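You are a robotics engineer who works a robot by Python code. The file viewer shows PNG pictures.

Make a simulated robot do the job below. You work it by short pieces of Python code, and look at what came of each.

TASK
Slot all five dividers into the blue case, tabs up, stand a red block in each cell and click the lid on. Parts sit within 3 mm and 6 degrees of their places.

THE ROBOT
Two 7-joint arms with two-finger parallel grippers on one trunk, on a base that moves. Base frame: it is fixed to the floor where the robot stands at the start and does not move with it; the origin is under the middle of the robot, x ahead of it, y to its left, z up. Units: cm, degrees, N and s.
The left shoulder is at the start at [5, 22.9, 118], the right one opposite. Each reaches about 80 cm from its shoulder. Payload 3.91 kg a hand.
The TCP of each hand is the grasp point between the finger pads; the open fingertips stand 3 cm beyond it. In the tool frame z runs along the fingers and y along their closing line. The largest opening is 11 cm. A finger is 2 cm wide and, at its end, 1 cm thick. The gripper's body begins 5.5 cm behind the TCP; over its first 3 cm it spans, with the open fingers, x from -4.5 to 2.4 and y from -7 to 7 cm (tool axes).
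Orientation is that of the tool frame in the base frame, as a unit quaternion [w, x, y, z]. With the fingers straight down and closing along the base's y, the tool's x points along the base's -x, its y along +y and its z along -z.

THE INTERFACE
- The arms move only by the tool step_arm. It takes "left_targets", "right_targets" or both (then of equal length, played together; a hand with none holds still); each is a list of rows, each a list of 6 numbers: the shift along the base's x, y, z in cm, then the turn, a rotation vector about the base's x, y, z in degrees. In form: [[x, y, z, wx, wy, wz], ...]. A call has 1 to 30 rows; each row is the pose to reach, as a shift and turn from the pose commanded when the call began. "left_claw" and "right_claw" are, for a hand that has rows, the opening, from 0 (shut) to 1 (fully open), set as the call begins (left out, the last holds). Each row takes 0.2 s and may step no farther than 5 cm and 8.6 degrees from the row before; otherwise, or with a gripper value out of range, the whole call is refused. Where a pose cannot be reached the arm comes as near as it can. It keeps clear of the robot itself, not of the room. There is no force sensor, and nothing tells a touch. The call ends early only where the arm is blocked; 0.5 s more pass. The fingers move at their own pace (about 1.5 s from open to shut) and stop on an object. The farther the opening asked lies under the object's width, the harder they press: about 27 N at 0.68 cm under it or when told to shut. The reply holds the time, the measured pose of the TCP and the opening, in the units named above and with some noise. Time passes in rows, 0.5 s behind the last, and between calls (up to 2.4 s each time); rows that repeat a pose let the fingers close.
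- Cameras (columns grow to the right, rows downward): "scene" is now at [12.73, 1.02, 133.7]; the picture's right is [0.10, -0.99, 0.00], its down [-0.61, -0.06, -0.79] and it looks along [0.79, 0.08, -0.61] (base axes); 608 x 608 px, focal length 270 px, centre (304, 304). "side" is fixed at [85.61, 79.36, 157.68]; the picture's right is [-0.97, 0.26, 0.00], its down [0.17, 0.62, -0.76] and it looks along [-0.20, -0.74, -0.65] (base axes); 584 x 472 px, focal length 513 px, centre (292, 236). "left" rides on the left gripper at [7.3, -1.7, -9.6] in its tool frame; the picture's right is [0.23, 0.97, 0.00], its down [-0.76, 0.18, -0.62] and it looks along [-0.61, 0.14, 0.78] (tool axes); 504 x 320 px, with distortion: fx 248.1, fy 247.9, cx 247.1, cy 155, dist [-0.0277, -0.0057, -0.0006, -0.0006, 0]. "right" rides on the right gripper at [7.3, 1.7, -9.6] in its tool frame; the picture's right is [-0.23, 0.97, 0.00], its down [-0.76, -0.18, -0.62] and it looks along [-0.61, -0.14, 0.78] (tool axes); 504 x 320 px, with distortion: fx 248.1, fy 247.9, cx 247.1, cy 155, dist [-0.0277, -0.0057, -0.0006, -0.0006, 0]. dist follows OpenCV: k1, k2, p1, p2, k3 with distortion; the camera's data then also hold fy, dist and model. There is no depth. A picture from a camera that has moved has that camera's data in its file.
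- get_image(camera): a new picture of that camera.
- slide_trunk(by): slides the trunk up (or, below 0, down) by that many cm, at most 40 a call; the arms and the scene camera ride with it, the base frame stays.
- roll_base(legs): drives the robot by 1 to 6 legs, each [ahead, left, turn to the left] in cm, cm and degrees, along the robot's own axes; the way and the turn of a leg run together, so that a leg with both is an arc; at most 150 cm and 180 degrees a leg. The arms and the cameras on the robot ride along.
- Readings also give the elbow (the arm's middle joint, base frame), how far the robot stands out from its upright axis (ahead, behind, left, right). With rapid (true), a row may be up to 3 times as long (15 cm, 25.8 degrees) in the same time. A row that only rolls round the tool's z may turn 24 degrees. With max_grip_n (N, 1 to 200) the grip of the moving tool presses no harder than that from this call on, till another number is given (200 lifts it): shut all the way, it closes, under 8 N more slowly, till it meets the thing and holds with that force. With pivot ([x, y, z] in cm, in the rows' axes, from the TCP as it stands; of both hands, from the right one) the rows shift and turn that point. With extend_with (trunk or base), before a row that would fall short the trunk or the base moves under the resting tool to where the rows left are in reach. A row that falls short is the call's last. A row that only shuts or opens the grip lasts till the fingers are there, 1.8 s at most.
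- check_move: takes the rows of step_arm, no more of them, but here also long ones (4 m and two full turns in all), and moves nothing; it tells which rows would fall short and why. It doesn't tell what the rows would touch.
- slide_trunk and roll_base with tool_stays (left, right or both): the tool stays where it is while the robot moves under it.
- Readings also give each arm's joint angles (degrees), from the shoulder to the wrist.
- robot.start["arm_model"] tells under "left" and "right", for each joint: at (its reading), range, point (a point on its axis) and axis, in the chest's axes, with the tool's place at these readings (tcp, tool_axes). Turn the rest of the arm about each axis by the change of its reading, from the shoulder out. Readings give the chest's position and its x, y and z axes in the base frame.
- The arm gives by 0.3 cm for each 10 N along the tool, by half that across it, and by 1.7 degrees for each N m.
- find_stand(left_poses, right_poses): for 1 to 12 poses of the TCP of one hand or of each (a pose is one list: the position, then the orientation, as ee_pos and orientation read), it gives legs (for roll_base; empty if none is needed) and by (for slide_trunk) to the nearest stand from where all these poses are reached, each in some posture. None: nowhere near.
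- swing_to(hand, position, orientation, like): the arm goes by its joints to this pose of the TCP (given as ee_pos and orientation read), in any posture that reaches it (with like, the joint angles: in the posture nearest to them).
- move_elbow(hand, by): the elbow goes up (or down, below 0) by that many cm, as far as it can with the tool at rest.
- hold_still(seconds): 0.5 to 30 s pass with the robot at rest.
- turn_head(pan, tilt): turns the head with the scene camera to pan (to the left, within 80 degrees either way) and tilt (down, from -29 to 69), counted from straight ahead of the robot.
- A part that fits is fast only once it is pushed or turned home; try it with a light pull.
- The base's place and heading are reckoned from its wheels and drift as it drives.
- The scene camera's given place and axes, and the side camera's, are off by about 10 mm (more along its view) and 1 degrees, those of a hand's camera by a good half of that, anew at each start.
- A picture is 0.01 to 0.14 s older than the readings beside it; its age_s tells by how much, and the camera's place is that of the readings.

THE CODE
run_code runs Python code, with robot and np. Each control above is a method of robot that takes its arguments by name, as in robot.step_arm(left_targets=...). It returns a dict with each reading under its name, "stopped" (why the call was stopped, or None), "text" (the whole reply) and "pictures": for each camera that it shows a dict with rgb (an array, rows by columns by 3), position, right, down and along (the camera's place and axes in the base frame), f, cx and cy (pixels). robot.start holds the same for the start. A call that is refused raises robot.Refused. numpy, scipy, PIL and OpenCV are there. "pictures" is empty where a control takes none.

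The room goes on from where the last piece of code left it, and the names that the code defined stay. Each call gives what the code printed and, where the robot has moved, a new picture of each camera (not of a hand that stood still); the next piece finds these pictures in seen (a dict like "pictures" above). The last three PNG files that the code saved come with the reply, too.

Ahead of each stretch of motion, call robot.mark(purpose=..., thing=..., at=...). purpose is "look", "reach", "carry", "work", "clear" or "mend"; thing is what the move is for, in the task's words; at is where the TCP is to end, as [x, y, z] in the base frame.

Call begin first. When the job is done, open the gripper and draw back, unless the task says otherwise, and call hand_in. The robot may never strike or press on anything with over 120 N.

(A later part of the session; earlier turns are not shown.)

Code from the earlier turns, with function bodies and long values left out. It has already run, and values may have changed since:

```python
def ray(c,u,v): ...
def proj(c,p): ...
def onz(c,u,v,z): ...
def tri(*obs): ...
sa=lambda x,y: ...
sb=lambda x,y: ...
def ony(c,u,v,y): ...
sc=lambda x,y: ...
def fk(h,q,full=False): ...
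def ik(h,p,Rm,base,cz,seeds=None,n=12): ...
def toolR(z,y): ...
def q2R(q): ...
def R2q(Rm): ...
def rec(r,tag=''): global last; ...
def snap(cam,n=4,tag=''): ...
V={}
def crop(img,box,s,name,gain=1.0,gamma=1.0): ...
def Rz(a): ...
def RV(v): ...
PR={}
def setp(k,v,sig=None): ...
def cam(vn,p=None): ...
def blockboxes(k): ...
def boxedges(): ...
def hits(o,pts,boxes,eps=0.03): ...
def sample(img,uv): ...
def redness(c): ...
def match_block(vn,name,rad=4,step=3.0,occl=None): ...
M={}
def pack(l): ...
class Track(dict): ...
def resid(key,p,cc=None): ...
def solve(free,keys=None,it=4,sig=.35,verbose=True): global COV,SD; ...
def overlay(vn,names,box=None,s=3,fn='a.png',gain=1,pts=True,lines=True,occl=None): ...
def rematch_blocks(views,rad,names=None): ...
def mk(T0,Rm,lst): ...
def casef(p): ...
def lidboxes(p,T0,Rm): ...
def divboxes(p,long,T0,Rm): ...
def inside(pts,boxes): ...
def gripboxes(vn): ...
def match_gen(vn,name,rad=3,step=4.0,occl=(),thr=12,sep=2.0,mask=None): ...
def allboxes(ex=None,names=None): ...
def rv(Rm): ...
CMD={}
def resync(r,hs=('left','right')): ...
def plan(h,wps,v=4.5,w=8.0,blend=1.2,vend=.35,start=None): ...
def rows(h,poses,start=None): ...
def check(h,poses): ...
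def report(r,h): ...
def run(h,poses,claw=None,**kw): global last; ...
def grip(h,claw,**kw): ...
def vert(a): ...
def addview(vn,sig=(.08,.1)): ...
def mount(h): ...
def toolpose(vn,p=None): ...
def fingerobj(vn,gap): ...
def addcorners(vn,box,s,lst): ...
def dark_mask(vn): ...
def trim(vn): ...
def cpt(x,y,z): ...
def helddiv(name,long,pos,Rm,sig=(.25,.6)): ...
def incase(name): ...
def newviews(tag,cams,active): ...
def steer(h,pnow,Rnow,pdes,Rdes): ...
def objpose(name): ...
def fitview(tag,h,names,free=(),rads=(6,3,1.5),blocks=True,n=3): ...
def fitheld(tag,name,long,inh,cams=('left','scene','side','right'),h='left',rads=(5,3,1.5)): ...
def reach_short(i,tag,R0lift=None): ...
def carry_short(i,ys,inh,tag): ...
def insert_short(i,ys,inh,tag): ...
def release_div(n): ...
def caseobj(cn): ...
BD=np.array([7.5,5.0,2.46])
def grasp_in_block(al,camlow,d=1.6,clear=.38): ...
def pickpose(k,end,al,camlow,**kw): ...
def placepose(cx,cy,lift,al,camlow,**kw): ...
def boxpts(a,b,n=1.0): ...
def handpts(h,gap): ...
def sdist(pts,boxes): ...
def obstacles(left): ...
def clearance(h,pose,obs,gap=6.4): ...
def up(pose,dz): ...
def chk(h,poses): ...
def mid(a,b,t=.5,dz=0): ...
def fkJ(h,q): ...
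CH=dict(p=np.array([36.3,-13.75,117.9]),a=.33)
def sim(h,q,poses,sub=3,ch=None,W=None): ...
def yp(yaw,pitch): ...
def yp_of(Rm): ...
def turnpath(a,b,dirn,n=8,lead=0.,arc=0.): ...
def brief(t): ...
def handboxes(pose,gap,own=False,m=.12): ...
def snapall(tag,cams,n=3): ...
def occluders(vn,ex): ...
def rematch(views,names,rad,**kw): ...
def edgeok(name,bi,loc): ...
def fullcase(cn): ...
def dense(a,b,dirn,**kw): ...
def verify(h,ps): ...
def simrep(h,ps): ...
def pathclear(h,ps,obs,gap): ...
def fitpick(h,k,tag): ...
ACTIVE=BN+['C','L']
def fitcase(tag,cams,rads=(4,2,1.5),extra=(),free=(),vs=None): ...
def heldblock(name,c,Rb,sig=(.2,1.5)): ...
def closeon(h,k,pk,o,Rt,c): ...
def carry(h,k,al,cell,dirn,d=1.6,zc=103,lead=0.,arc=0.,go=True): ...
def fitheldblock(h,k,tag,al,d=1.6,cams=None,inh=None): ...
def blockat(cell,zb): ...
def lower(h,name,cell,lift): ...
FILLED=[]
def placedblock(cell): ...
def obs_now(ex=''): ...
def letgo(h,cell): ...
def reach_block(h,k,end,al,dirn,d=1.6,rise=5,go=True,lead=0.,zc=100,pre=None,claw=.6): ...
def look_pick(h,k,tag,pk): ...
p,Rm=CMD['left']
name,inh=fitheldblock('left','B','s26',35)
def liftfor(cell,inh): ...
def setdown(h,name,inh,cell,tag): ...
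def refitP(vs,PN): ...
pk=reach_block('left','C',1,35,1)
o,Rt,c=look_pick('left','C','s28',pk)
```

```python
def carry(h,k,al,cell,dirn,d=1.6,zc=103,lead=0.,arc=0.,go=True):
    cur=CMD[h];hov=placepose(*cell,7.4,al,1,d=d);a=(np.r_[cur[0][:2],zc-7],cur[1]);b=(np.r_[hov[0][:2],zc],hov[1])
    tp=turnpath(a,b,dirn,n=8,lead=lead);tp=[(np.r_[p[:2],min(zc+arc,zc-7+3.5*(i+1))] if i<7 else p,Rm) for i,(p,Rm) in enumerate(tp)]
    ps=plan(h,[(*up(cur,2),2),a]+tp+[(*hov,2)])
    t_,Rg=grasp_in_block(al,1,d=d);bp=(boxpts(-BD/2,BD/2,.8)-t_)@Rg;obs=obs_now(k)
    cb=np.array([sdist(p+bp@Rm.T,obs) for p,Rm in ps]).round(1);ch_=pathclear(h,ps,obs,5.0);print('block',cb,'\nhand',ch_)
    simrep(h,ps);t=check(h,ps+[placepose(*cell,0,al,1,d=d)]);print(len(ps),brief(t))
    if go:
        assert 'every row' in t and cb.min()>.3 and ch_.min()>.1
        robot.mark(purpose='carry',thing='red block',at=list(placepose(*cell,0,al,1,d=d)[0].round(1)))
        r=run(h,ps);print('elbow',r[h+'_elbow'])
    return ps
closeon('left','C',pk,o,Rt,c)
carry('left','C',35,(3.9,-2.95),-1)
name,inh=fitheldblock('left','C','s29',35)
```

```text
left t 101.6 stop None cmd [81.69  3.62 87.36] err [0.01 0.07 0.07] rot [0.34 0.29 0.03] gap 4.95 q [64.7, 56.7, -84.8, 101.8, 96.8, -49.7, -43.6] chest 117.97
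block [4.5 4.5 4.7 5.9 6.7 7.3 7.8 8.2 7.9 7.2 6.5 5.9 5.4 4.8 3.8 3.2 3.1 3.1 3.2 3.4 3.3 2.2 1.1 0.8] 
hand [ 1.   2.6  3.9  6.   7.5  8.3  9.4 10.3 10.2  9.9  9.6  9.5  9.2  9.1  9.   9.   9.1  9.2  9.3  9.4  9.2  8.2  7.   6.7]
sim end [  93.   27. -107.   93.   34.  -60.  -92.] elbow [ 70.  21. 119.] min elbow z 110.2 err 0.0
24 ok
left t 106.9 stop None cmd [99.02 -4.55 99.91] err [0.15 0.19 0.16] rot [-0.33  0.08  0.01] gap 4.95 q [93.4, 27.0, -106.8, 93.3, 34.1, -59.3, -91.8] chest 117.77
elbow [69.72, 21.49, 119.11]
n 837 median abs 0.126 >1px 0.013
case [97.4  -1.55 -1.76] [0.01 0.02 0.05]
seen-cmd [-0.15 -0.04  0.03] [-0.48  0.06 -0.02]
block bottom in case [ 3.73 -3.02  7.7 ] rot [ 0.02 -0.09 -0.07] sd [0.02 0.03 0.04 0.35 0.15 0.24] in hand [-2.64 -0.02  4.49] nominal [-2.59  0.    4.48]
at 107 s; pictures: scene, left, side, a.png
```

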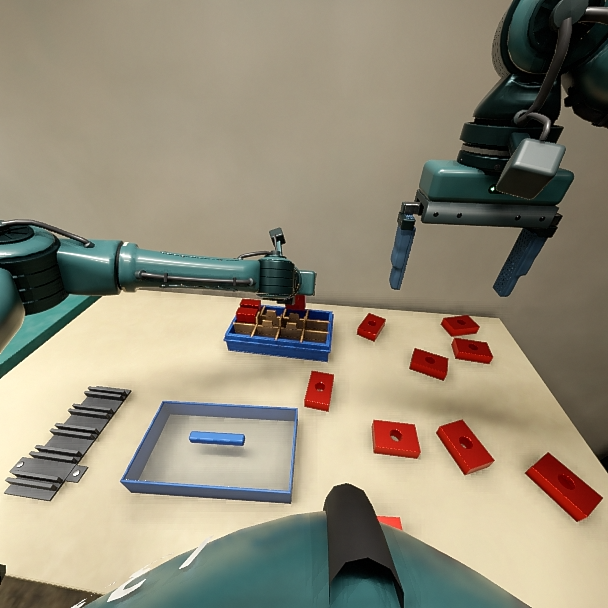

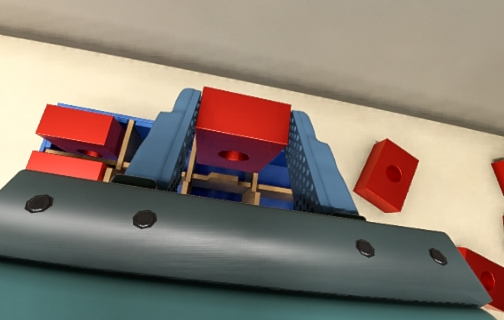

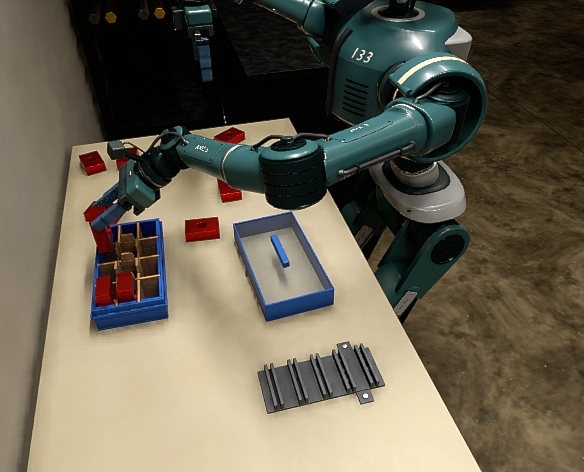

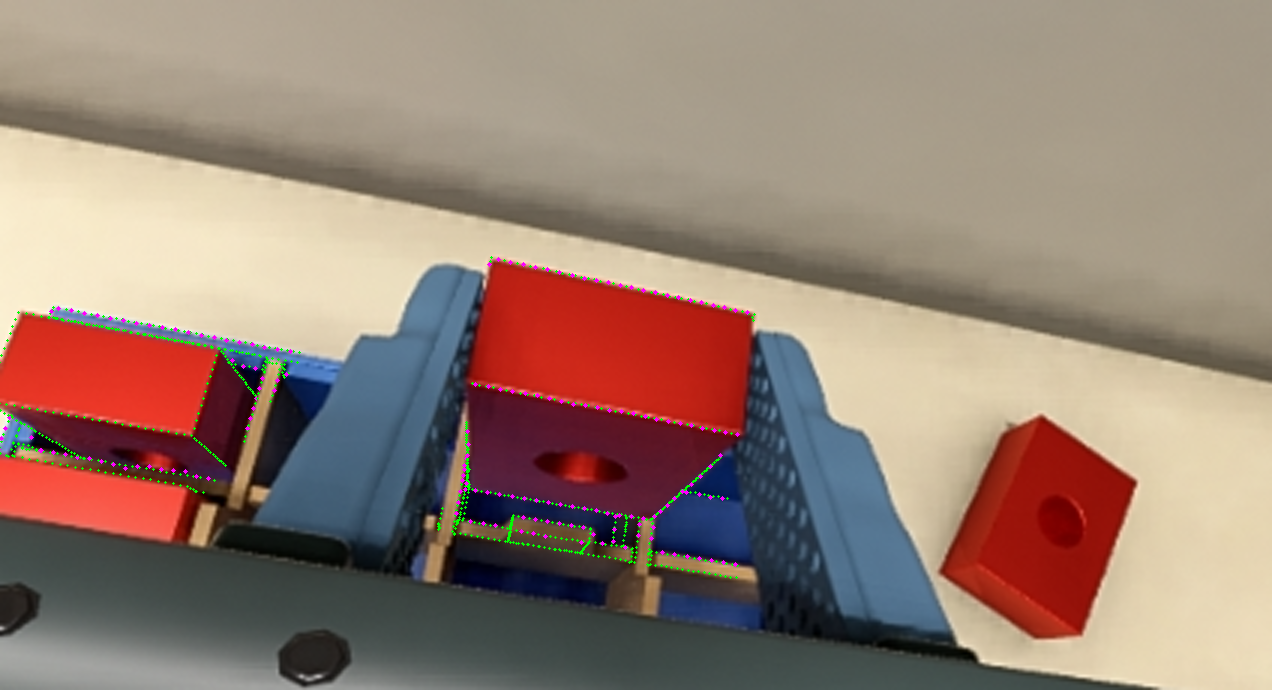

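```python
setdown('left',name,inh,(3.9,-2.95),'s30')
for al in(20,25,30):
    pk=pickpose('D',1,al,1);print(al,clearance('left',pk,obs_now('D'),6.6),clearance('left',pk,obs_now('D'),6.0),'place',clearance('left',placepose(-3.9,8.85,0,al,1),obs_now('D'),6.6))
pk=reach_block('left','D',1,25,1,go=False)
```

```text
finger over bottom 5.94 level 0
left t 108.7 stop None cmd [99.2  -4.46 92.5 ] err [0.15 0.11 0.33] rot [-0.31 -0.11 -0.06] gap 4.95 q [84.9, 24.9, -108.8, 88.1, 24.5, -55.9, -86.4] chest 117.78
left t 109.5 stop None cmd [99.2  -4.46 92.5 ] err [0.09 0.1  0.06] rot [-0.31 -0.11 -0.06] gap 6.54 q [84.8, 24.9, -108.9, 88.0, 24.3, -55.8, -86.3] chest 117.77
n 855 median abs 0.161 >1px 0.022
case [97.4  -1.55 -1.75] [0.01 0.02 0.05]
P0 (3.9, 8.85) off [-0.01  0.12 -0.11 -0.01] sd [0.02 0.02 0.31 0.03]
P1 (0, 8.85) off [ 0.2  -0.14 -0.33 -0.03] sd [0.02 0.03 0.61 0.04]
P2 (3.9, -2.95) off [ 0.01  0.04 -0.32  0.07] sd [0.02 0.01 0.22 0.03]
seen-cmd [-0.1  -0.04 -0.05] [-0.46 -0.17 -0.14]
20 {'body': np.float64(3.3), 'cam': np.float64(4.1), 'fin': np.float64(1.1)} {'body': np.float64(3.3), 'cam': np.float64(4.1), 'fin': np.float64(1.1)} place {'body': np.float64(4.0), 'cam': np.float64(14.0), 'fin': np.float64(0.9)}
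25 {'body': np.float64(2.9), 'cam': np.float64(3.2), 'fin': np.float64(0.8)} {'body': np.float64(2.9), 'cam': np.float64(3.2), 'fin': np.float64(0.8)} place {'body': np.float64(5.5), 'cam': np.float64(14.3), 'fin': np.float64(0.9)}
30 {'body': np.float64(2.4), 'cam': np.float64(2.4), 'fin': np.float64(0.4)} {'body': np.float64(2.4), 'cam': np.float64(2.4), 'fin': np.float64(0.4)} place {'body': np.float64(6.9), 'cam': np.float64(14.6), 'fin': np.float64(0.9)}
32 [0.5 0.8 2.4 3.8 4.5 5.  5.4 5.8 6.1 6.1 6.1 6.1 6.2 6.3 6.5 6.8 7.2 7.7 7.9 7.9 8.  8.  8.  7.9 7.1 5.7 4.2 2.9 1.9 1.2 0.7 0.4]
sim end [ 58.  22. -83. 112.  36. -91.  79.] elbow [ 66.  19. 102.] min elbow z 102.5 err 0.0
ok
at 110 s; pictures: scene, left, side, c.png
```

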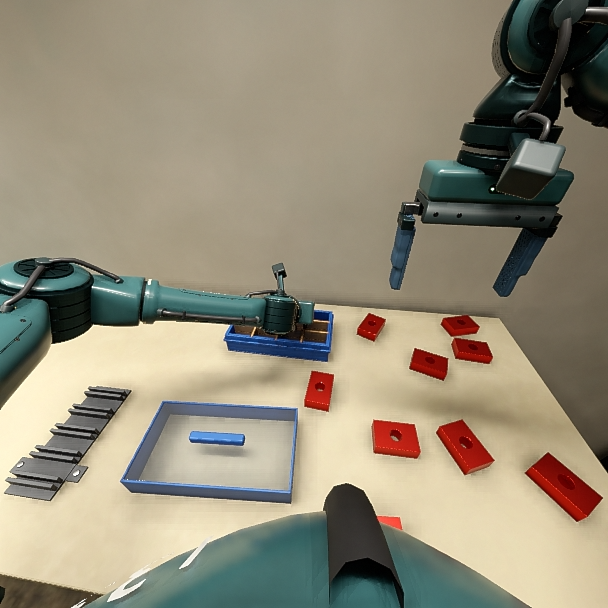

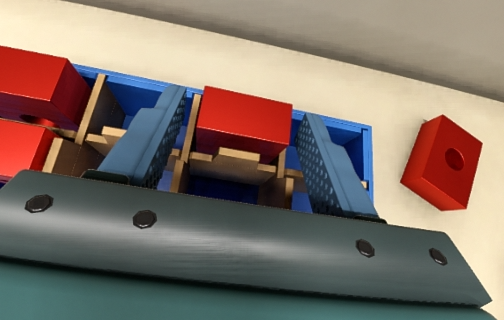

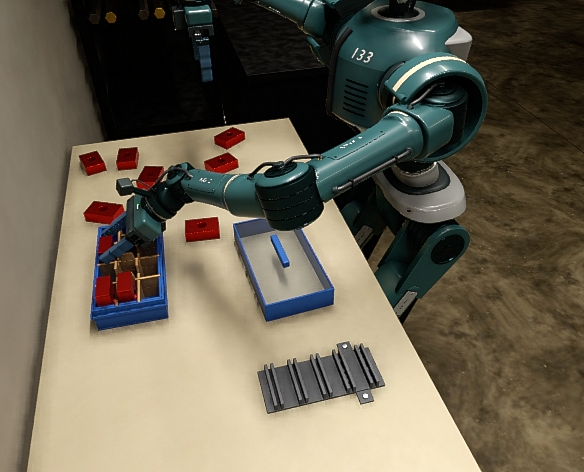

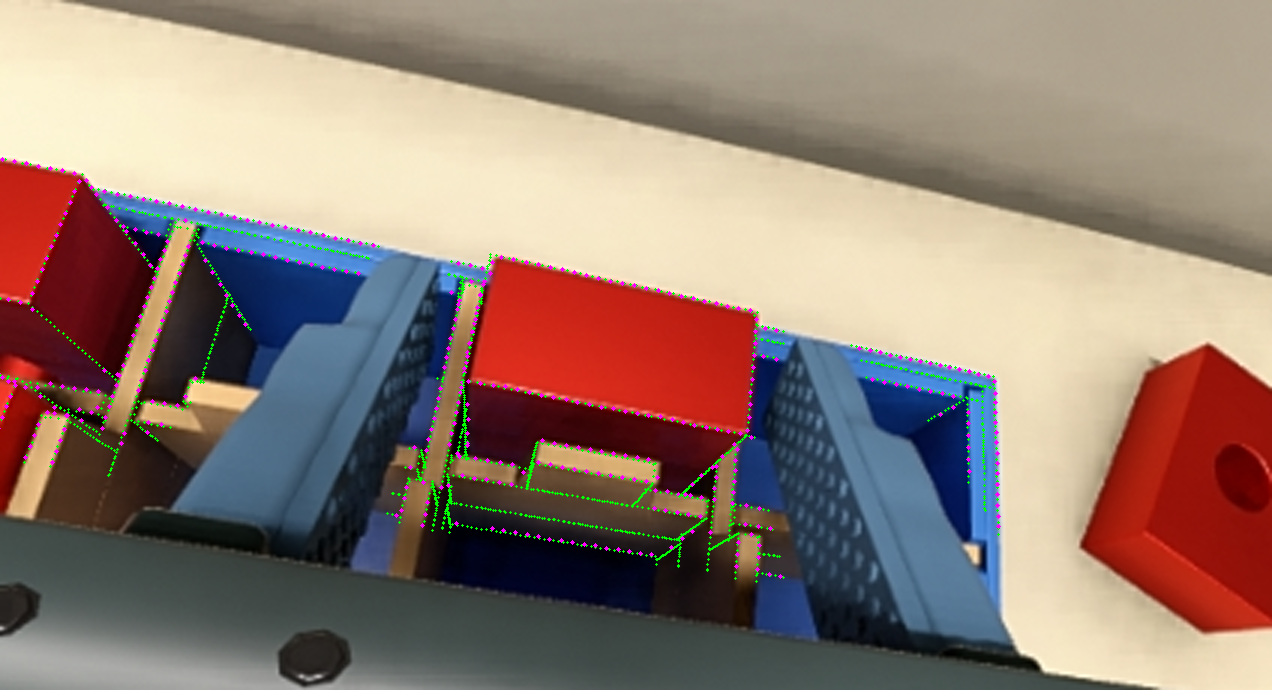

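```python
plan.__defaults__=(4.7,8.5,1.1,.35,None)
BIAS={'left':np.array([.08,.18,-.1]),'right':np.zeros(3)}
def reach_block(h,k,end,al,dirn,d=1.6,rise=5,go=True,lead=0.,zc=100,pre=None,claw=.6,high=6):
    pk0=pickpose(k,end,al,1,d=d);pk=(pk0[0]-BIAS[h],pk0[1]);cur=CMD[h];a=up(cur,rise);b=up(pk,high)
    tp=turnpath(a,b,dirn,n=8,lead=lead)
    tp=[(np.r_[p[:2],max(p[2],min(zc,a[0][2]+2*(i+1),b[0][2]+3*(7-i)))],Rm) for i,(p,Rm) in enumerate(tp)]
    ps=plan(h,(pre or [(*up(cur,2.5),2.5),a])+tp+[(*up(pk,2.5),3),(*pk,1.6)])
    cl=pathclear(h,ps,obs_now(k),6.6);print(len(ps),cl);simrep(h,ps);t=check(h,ps);print(brief(t))
    if go:
        assert 'every row' in t and cl.min()>.15
        robot.mark(purpose='reach',thing='red block',at=list(pk[0].round(1)));run(h,ps,claw)
    return pk0
pk=reach_block('left','D',1,25,1)
o,Rt,c=look_pick('left','D','s31',pk)
ps=carry('left','D',25,(-3.9,8.85),-1,go=False)
```

```text
30 [0.6 1.1 3.  4.2 4.8 5.3 5.7 6.  6.1 6.1 6.1 6.2 6.3 6.5 6.8 7.2 7.8 7.9 8.  8.1 8.1 8.1 7.9 6.6 5.  3.5 2.3 1.3 0.8 0.5]
sim end [ 58.  21. -83. 112.  36. -92.  80.] elbow [ 66.  19. 102.] min elbow z 102.4 err 0.0
ok
left t 115.8 stop None cmd [ 77.47 -12.01  87.37] err [-0.09  0.12  0.16] rot [-0.02  0.13 -0.14] gap 6.54 q [67.1, 21.9, -92.1, 112.7, 41.4, -86.5, 86.1] chest 117.86
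n 92 median abs 0.115 >1px 0.0
seen-cmd [-0.14 -0.    0.07] [-0.03  0.07 -0.02]
block in tool [-3.07  0.21  4.13] planned [-2.95 -0.    3.9 ] yaw off [-0.03  0.07 -0.02]
block [3.1 3.1 3.4 5.4 6.1 6.5 7.  7.5 8.1 8.3 8.1 7.9 7.6 7.4 7.1 6.9 6.6 6.2 5.9 5.6 5.4 5.2 5.2 4.7 4.3 4.1 3.4 2.3 1.2 0.8] 
hand [ 0.9  1.7  3.3  5.6  7.2  8.6  9.3 10.2 11.2 11.8 12.1 11.9 11.7 11.5 11.3 11.1 11.  10.7 10.5 10.3 10.1 10.  10.  10.   9.8  9.7  9.3  8.1  6.9
  6.5]
sim end [  95.   52. -117.  118.    9.  -59.  -79.] elbow [ 61.  33. 119.] min elbow z 106.4 err 0.0
30 ok
at 116 s; pictures: scene, left, side, b.png
```

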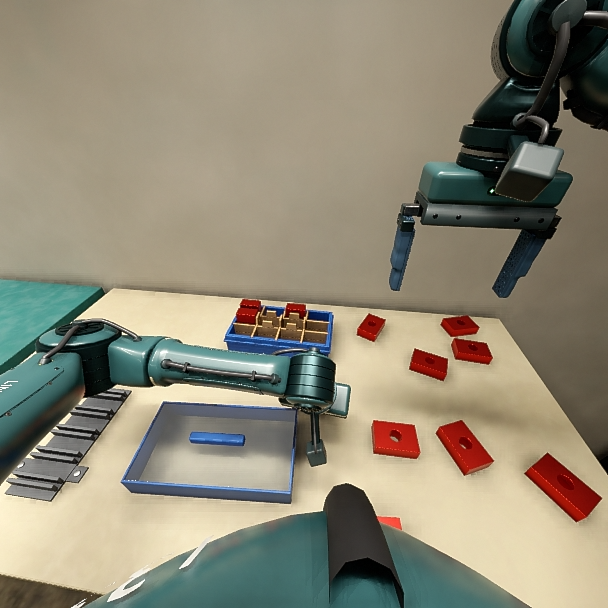

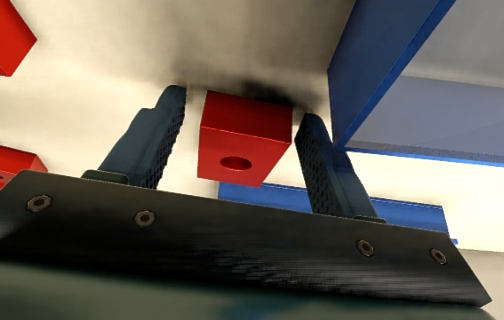

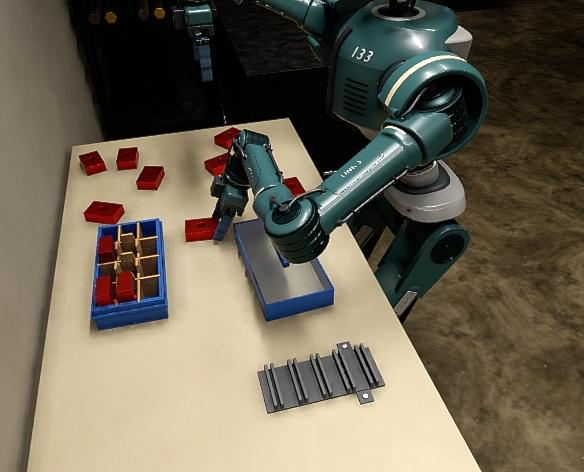

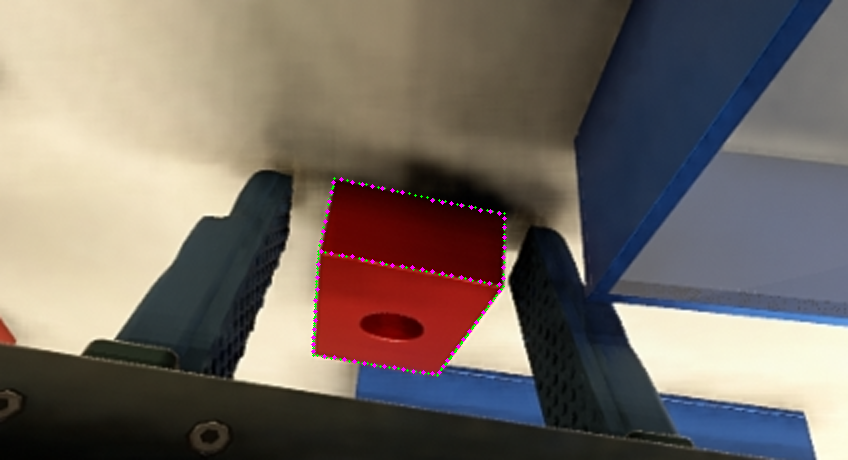

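```python
closeon('left','D',pk,o,Rt,c)
carry('left','D',25,(-3.9,8.85),-1)
name,inh=fitheldblock('left','D','s32',25)
```

```text
left t 116.8 stop None cmd [ 77.69 -11.82  87.21] err [0.04 0.08 0.21] rot [-0.02  0.13 -0.14] gap 4.98 q [67.0, 22.3, -92.1, 112.4, 41.4, -86.0, 85.6] chest 117.86
block [3.3 3.3 3.5 5.5 6.  6.3 6.8 7.4 8.  8.2 8.  7.8 7.6 7.3 7.1 6.8 6.5 6.2 5.9 5.6 5.3 5.2 5.2 4.7 4.3 4.1 3.4 2.3 1.2 0.8] 
hand [ 0.8  1.8  3.4  5.7  7.3  8.6  9.3 10.2 11.2 11.8 12.1 11.9 11.6 11.4 11.2 11.1 10.9 10.7 10.4 10.3 10.1 10.  10.   9.9  9.8  9.7  9.3  8.1  6.9
  6.5]
sim end [  95.   52. -117.  118.    9.  -59.  -79.] elbow [ 61.  33. 119.] min elbow z 106.4 err 0.0
30 ok
left t 123.3 stop None cmd [91.48  7.48 99.55] err [0.14 0.13 0.04] rot [-0.29  0.01  0.07] gap 4.98 q [100.9, 50.8, -123.6, 118.5, 8.6, -58.2, -74.2] chest 117.94
elbow [61.77, 32.27, 120.67]
n 824 median abs 0.122 >1px 0.005
case [97.4  -1.54 -1.78] [0.01 0.02 0.05]
seen-cmd [-0.1   0.07 -0.1 ] [-0.45 -0.01 -0.07]
block bottom in case [-3.96  8.81  7.56] rot [-0.61 -0.07 -0.17] sd [0.02 0.03 0.04 0.34 0.27 0.32] in hand [-2.99  0.01  3.97] nominal [-2.95  0.    3.9 ]
at 123 s; pictures: scene, left, side, a.png
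```

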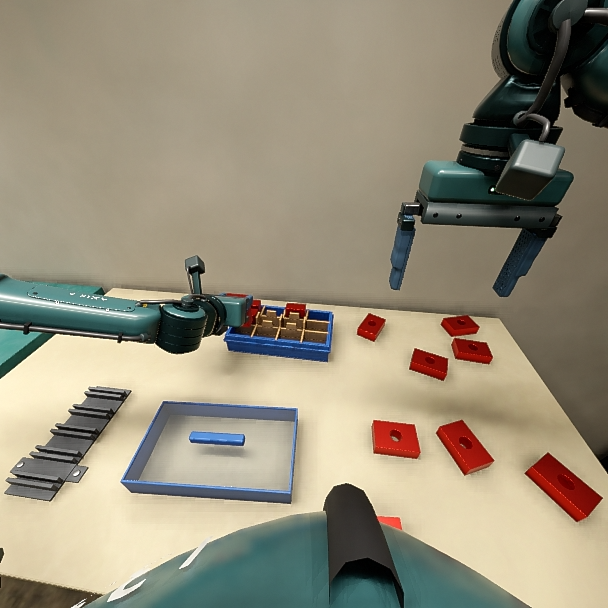

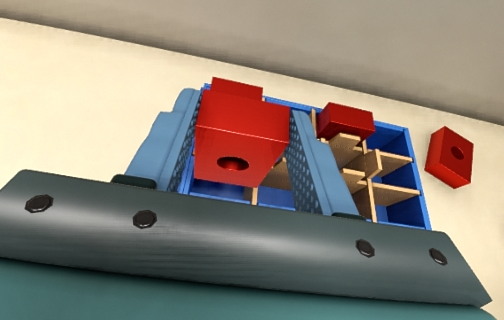

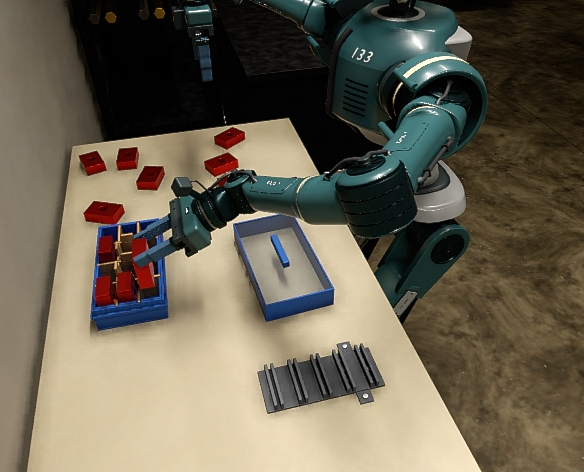

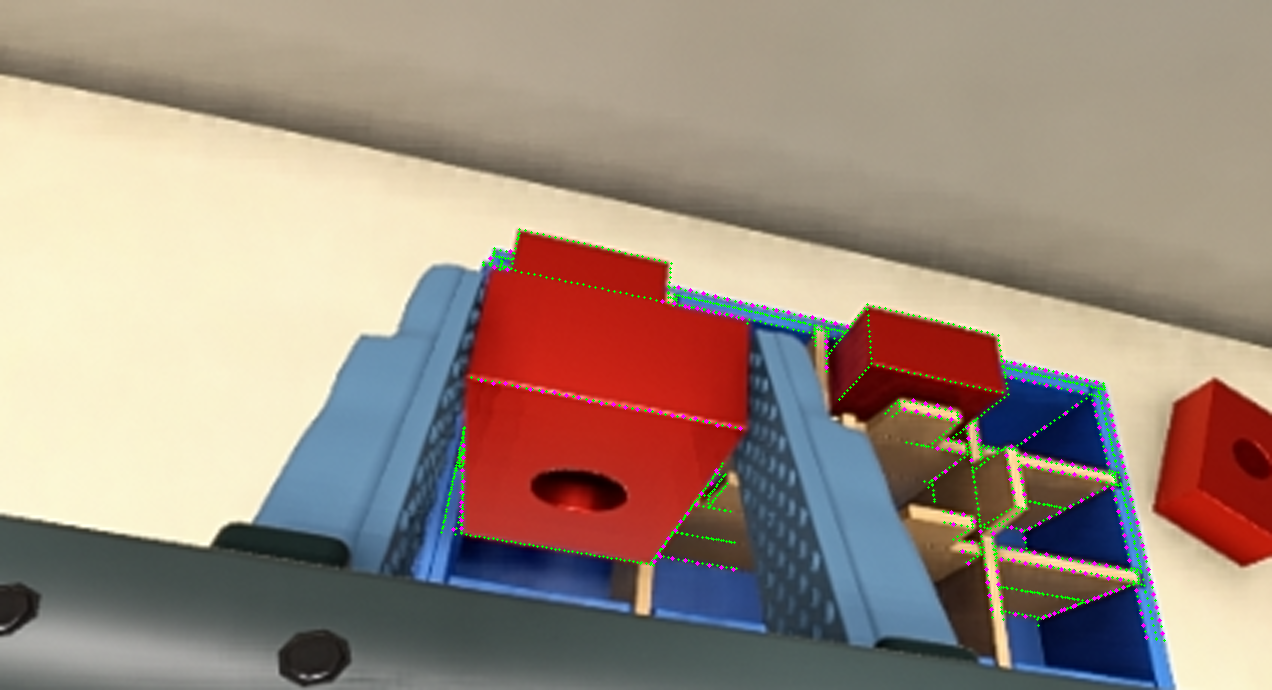

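```python
setdown('left',name,inh,(-3.9,8.85),'s33')
print(last['text'])
```

```text
finger over bottom 5.96 level 0
left t 125.1 stop None cmd [91.55  7.44 92.28] err [0.14 0.02 0.22] rot [-0.33  0.01 -0.14] gap 4.98 q [89.6, 47.1, -124.0, 111.7, -2.4, -58.4, -67.5] chest 117.94
left t 126.4 stop None cmd [91.55  7.44 92.28] err [ 0.21 -0.04 -0.04] rot [-0.39  0.01 -0.04] gap 6.59 q [89.5, 47.0, -123.9, 111.5, -2.5, -58.3, -67.4] chest 117.94
n 1120 median abs 0.215 >1px 0.014
case [97.4  -1.54 -1.76] [0.01 0.02 0.06]
P0 (3.9, 8.85) off [ 0.    0.12  0.13 -0.08] sd [0.03 0.01 0.4  0.02]
P1 (0, 8.85) off [ 0.04 -0.08 -0.23  0.04] sd [0.03 0.01 0.33 0.03]
P2 (3.9, -2.95) off [ 0.04  0.06  0.01 -0.04] sd [0.04 0.04 0.37 0.03]
P3 (-3.9, 8.85) off [ 0.02 -0.08  0.12  0.01] sd [0.02 0.01 0.24 0.03]
seen-cmd [ 0.02 -0.09 -0.24] [-0.6   0.11 -0.15]
time_s: 126.4
left_ee_pos: [91.76, 7.4, 92.24]
left_orientation: [0.006, 0.844, -0.013, 0.537]
left_finger_gap: 6.59
left_joint angles: [89.5, 47.0, -123.9, 111.5, -2.5, -58.3, -67.4]
left_elbow: [63.27, 30.94, 116.69]
right_ee_pos: [76.11, -26.37, 118.83]
right_orientation: [0.0, -0.003, 1.0, 0.001]
right_finger_gap: 10.99
right_joint angles: [110.5, 35.2, -77.9, 102.6, -67.4, 108.7, -106.9]
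right_elbow: [66.33, -53.15, 127.41]
left joints allow a turn about the tool's z of: [120.0, -350.0]
trunk travel left (down, up): [-40.0, 10.3]
robot x, y, heading: [36.84, -14.17, 0.2]
stands out: [58.8, 29.5, 51.6, 45.6]
chest position: [36.34, -13.82, 117.94]
chest axes: [[1.0, 0.006, 0.0], [-0.006, 1.0, 0.0], [0.0, 0.0, 1.0]]
head pan, tilt: [6.0, 37.6]
at 126 s; pictures: scene, left, side, c.png
```

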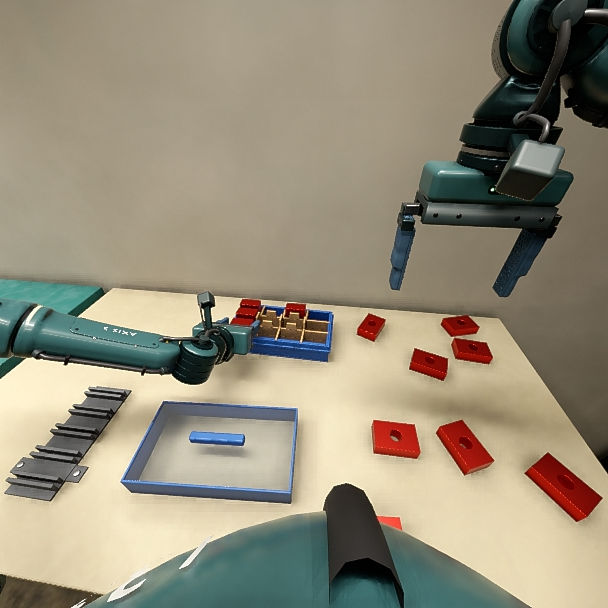

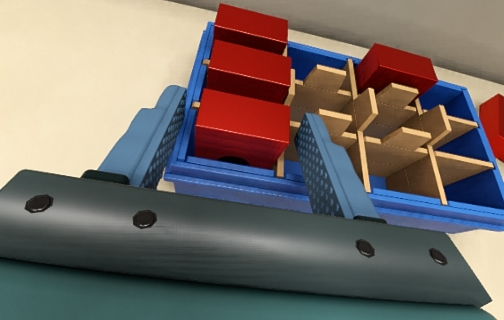

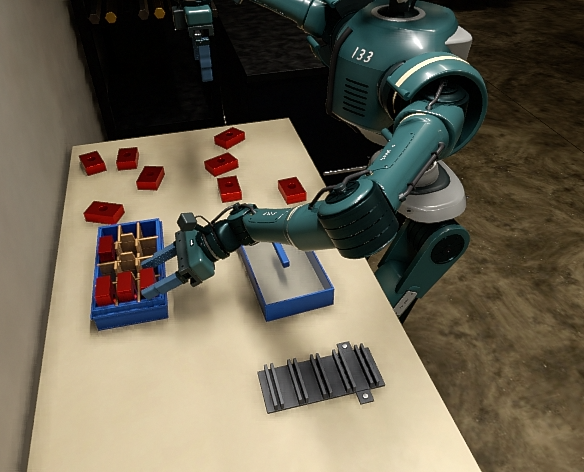

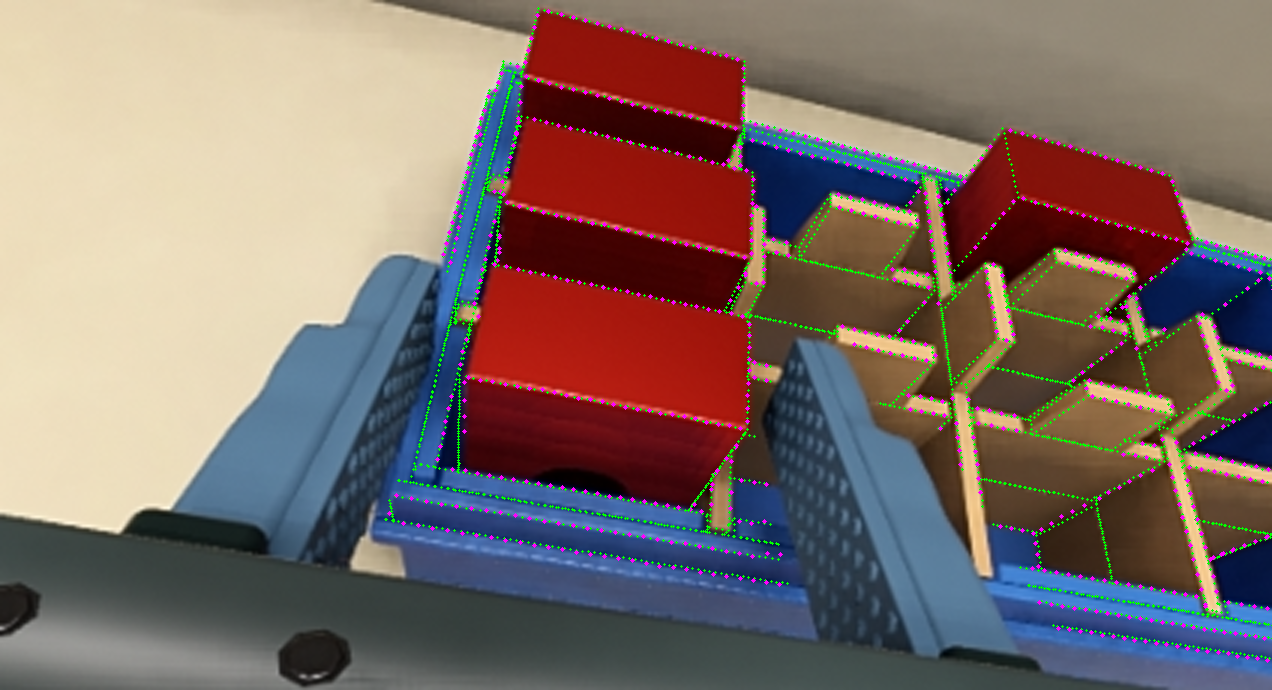

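```python
crop(V['s0_side']['rgb'],(440,90,584,330),6,'a.png',gamma=.6)
crop(V['s1_side']['rgb'],(340,120,490,330),6,'b.png',gamma=.6)
def simseq(h,q,cur,jobs,ch,first=0):
    for n_,(k,end,al,cell,d1,d2) in enumerate(jobs):
        pk=pickpose(k,end,al,1);pl=placepose(*cell,1,al,1)
        s1=[up(cur,5)]+turnpath(up(cur,5),up(pk,10),d1)+[pk];s2=[up(pk,12)]+turnpath(up(pk,12),up(pl,9),d2)+[pl]
        o1=sim(h,q,s1,ch=ch);o2=sim(h,o1[-1][0],s2,ch=ch);q=o2[-1][0];cur=pl;Q=np.array([o[0] for o in o1+o2])
        print(k,'pick',o1[-1][0].round(0),o1[-1][2].round(0),'place',q.round(0),o2[-1][2].round(0),'err %.1f %.1f'%(max(o[1] for o in o1),max(o[1] for o in o2)),'minz',min(o[2][2] for o in o1+o2).round(0),'j6',Q[:,5].min().round(),Q[:,5].max().round())
ch=dict(p=np.array([39.5,-13.75,115.]),a=.33)
cur=(CMD['right'][0]+[3.2,0,-3],CMD['right'][1])
simseq('right',last['right_joint angles'],cur,[('E',1,30,(0,-2.95),0,-1),('F',1,35,(-3.9,-2.95),1,-1),('H',1,35,(3.9,2.95),1,-1),('G',1,35,(0,2.95),1,-1),('J',1,35,(-3.9,2.95),1,-1),('K',1,35,(3.9,-8.85),1,-1),('I',1,35,(0,-8.85),1,-1),('L',1,35,(-3.9,-8.85),1,-1)],ch)
print('left')
simseq('left',last['left_joint angles'],CMD['left'],[('I',1,30,(0,-2.95),1,-1),('L',1,30,(-3.9,-2.95),1,-1)],CH)
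```

```text
E pick [  85.   15. -104.   75. -122.   75.  -84.] [ 75. -43. 112.] place [  76.   -2.  -97.   82. -164.   84.   96.] [ 75. -33. 107.] err 0.0 0.0 minz 107.0 j6 66.0 114.0
F pick [  83.   12. -102.   56. -103.  106.  -26.] [ 75. -41. 111.] place [  84.   -3. -103.   89. -151.   87.  103.] [ 75. -33. 111.] err 0.5 1.2 minz 110.0 j6 76.0 115.0
H pick [  87.   22. -112.   55. -105.   93.  -47.] [ 74. -46. 113.] place [  86.  -18. -108.   56. -141.   69.   95.] [ 73. -25. 112.] err 0.0 0.0 minz 112.0 j6 68.0 105.0
G pick [  86.   15. -115.   39. -107.   78.  -74.] [ 75. -43. 112.] place [  90.  -17. -111.   66. -139.   74.  103.] [ 74. -26. 114.] err 0.0 0.0 minz 112.0 j6 60.0 97.0
J pick [  84.   39. -104.   92.  -77.  102.   32.] [ 70. -55. 112.] place [  93.  -17. -114.   75. -137.   78.  110.] [ 74. -26. 116.] err 0.0 0.0 minz 112.0 j6 77.0 114.0
K pick [  94.   59. -119.  107.  -87.   99.   13.] [ 62. -62. 115.] place [  93.    4. -113.   84. -144.   69.  104.] [ 76. -37. 116.] err 0.0 0.1 minz 115.0 j6 69.0 115.0
I pick [  97.    4. -120.  104.  -85.   94.    8.] [ 76. -37. 118.] place [  97.    3. -118.   92. -142.   73.  112.] [ 76. -36. 118.] err 0.0 0.0 minz 118.0 j6 60.0 104.0
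L pick [ 101.  -18. -119.  116.  -74.   85.   32.] [ 73. -25. 119.] place [ 101.    1. -121.  100. -140.   77.  120.] [ 75. -35. 120.] err 0.0 0.0 minz 119.0 j6 62.0 96.0
left
I pick [ 67.  18. -91. 102.  71. -57.  -7.] [ 69.  17. 106.] place [  90.   25. -119.  100.   16.  -63.  -72.] [ 70.  21. 117.] err 0.0 0.0 minz 106.0 j6 -94.0 -57.0
L pick [ 58.  27. -98. 134.  43. -66.  23.] [ 65.  22. 103.] place [  89.   28. -118.  108.   14.  -70.  -70.] [ 69.  22. 117.] err 0.0 0.0 minz 103.0 j6 -101.0 -64.0
at 126 s; pictures: a.png, b.png
```

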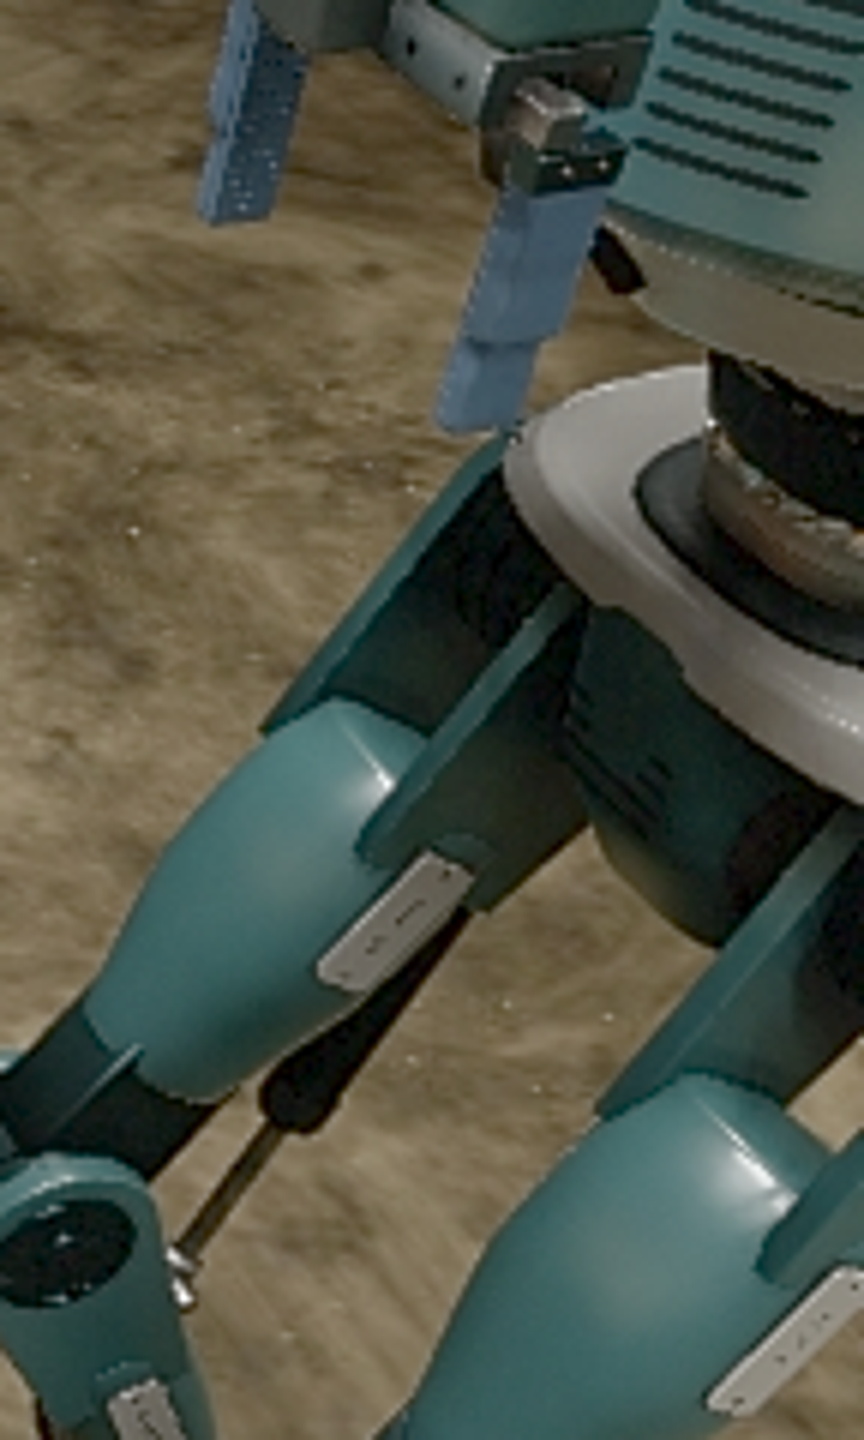

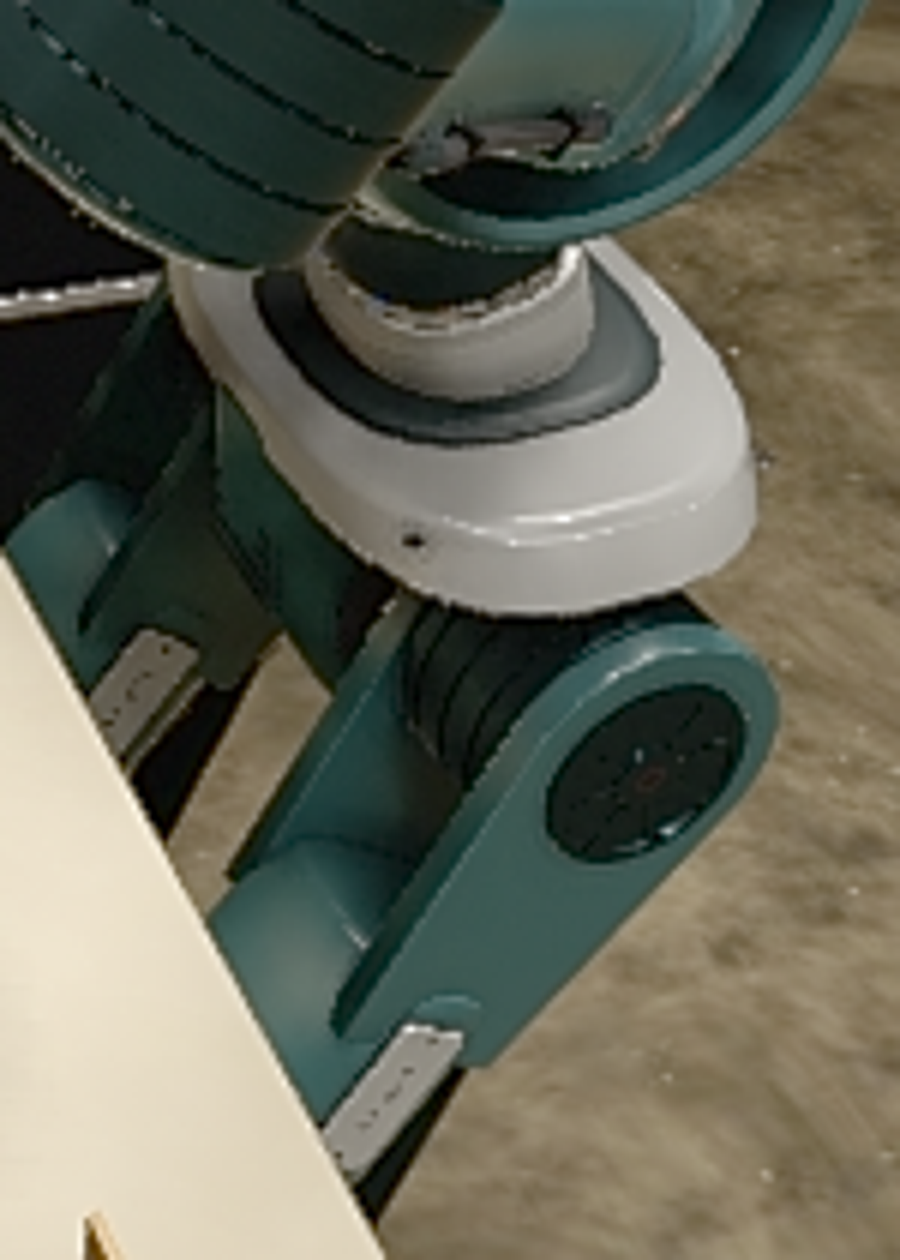

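```python
c0=cam('s1_side');c1=dict(c0);c1['position']=c0['position']-[36.3,-13.75,0]
for n,a,b in[('notch r',(625,610),(240,400)),('notch l',(688,675),(268,455)),('vent',(650,790),(262,555)),('inner plate',(598,1112),(230,877)),('outer plate',(762,1268),(335,1025)),('label',(845,1268),(410,1025))]:
    print(n,*tri((c0,440+a[0]/6,90+a[1]/6),(c1,340+b[0]/6,120+b[1]/6)))
_on=obs_now
OTHER=['right']
def obs_now(ex=''): return _on(ex)+[b for h in OTHER for b in handboxes(CMD[h],last[h+'_finger_gap'])]
for k in'IL':
    for al in(25,30,35): print(k,al,clearance('left',pickpose(k,1,al,1),obs_now(k),6.6))
pk=reach_block('left','L',1,30,1,go=False,d=1.45)
pk=reach_block('left','I',1,30,1,go=False,d=1.45)
```

```text
notch r [ 1.26 -2.33 85.9 ] [0.32, 0.32]
notch l [ 2.17  2.54 86.49] [0.17, 0.17]
vent [ 1.77  2.41 81.  ] [0.1, 0.1]
inner plate [ 4.43  8.44 69.38] [0.05, 0.05]
outer plate [ 3.84 17.64 69.58] [0.03, 0.03]
label [ 1.26 18.82 70.04] [0.04, 0.04]
I 25 {'body': np.float64(5.7), 'cam': np.float64(3.2), 'fin': np.float64(7.2)}
I 30 {'body': np.float64(6.4), 'cam': np.float64(1.9), 'fin': np.float64(7.2)}
I 35 {'body': np.float64(5.4), 'cam': np.float64(0.7), 'fin': np.float64(7.2)}
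L 25 {'body': np.float64(4.3), 'cam': np.float64(4.9), 'fin': np.float64(5.4)}
L 30 {'body': np.float64(3.6), 'cam': np.float64(4.5), 'fin': np.float64(4.8)}
L 35 {'body': np.float64(2.9), 'cam': np.float64(4.2), 'fin': np.float64(4.2)}
23 [0.7 1.2 3.2 4.9 6.8 8.6 9.6 8.3 6.7 5.5 4.6 3.7 3.6 4.2 5.4 6.6 6.9 7.5 6.1 3.9 1.9 0.8 0.5]
sim end [  63.   26. -102.  134.   43.  -64.   26.] elbow [ 66.  21. 104.] min elbow z 104.4 err 0.0
ok
22 [0.7 1.3 3.3 4.7 5.8 7.  7.2 4.1 1.7 0.4 0.9 0.8 0.4 1.  1.7 2.3 3.1 4.2 4.1 2.  0.9 0.5]
sim end [ 69.  19. -93. 103.  71. -55.  -6.] elbow [ 69.  17. 107.] min elbow z 107.1 err 0.0
ok
at 126 s; pictures: scene, side
```

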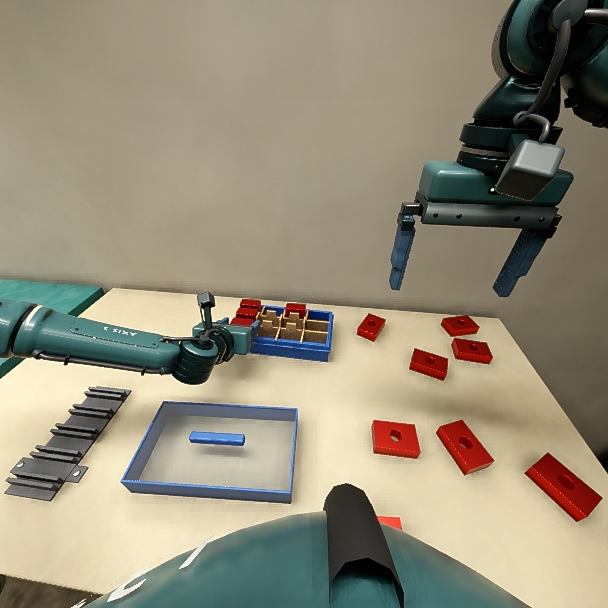

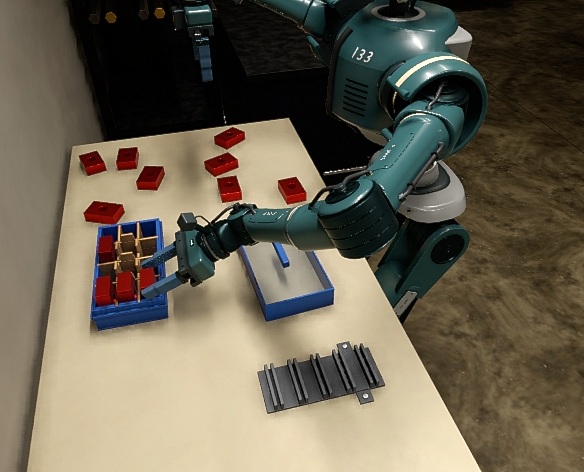

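```python
pk=reach_block('left','L',1,30,1,d=1.45)
o,Rt,c=look_pick('left','L','s34',pk)
ps=carry('left','L',30,(-3.9,2.95),-1,d=1.45,go=False,zc=102)
```

```text
23 [0.7 1.2 3.2 4.9 6.8 8.6 9.6 8.3 6.7 5.5 4.6 3.7 3.6 4.2 5.4 6.6 6.9 7.5 6.1 3.9 1.9 0.8 0.5]
sim end [  63.   26. -102.  134.   43.  -64.   26.] elbow [ 66.  21. 104.] min elbow z 104.4 err 0.0
ok
left t 131.5 stop None cmd [ 58.27 -16.98  87.33] err [ 0.18 -0.14 -0.12] rot [ 0.16 -0.17  0.31] gap 6.59 q [64.0, 25.8, -101.7, 134.5, 43.9, -63.9, 27.3] chest 117.44
n 148 median abs 0.166 >1px 0.074
seen-cmd [ 0.17 -0.15 -0.13] [ 0.12 -0.22  0.27]
block in tool [-2.65 -0.1   4.08] planned [-2.92 -0.    4.28] yaw off [ 0.12 -0.22  0.27]
block [8.6 8.6 8.5 8.7 8.6 8.8 9.5 9.  7.5 6.  5.3 4.9 4.8 6.  7.5 5.6 4.2 2.4 1.6 0.9 0.8] 
hand [0.9 2.9 6.2 8.7 8.9 6.5 4.7 3.2 2.3 2.2 2.1 2.6 3.7 5.2 6.8 8.8 8.9 8.  7.3 6.4 5.9]
sim end [  99.   41. -117.  117.   21.  -65.  -79.] elbow [ 65.  28. 120.] min elbow z 104.7 err 0.0
21 ok
at 131 s; pictures: scene, left, side, b.png
```

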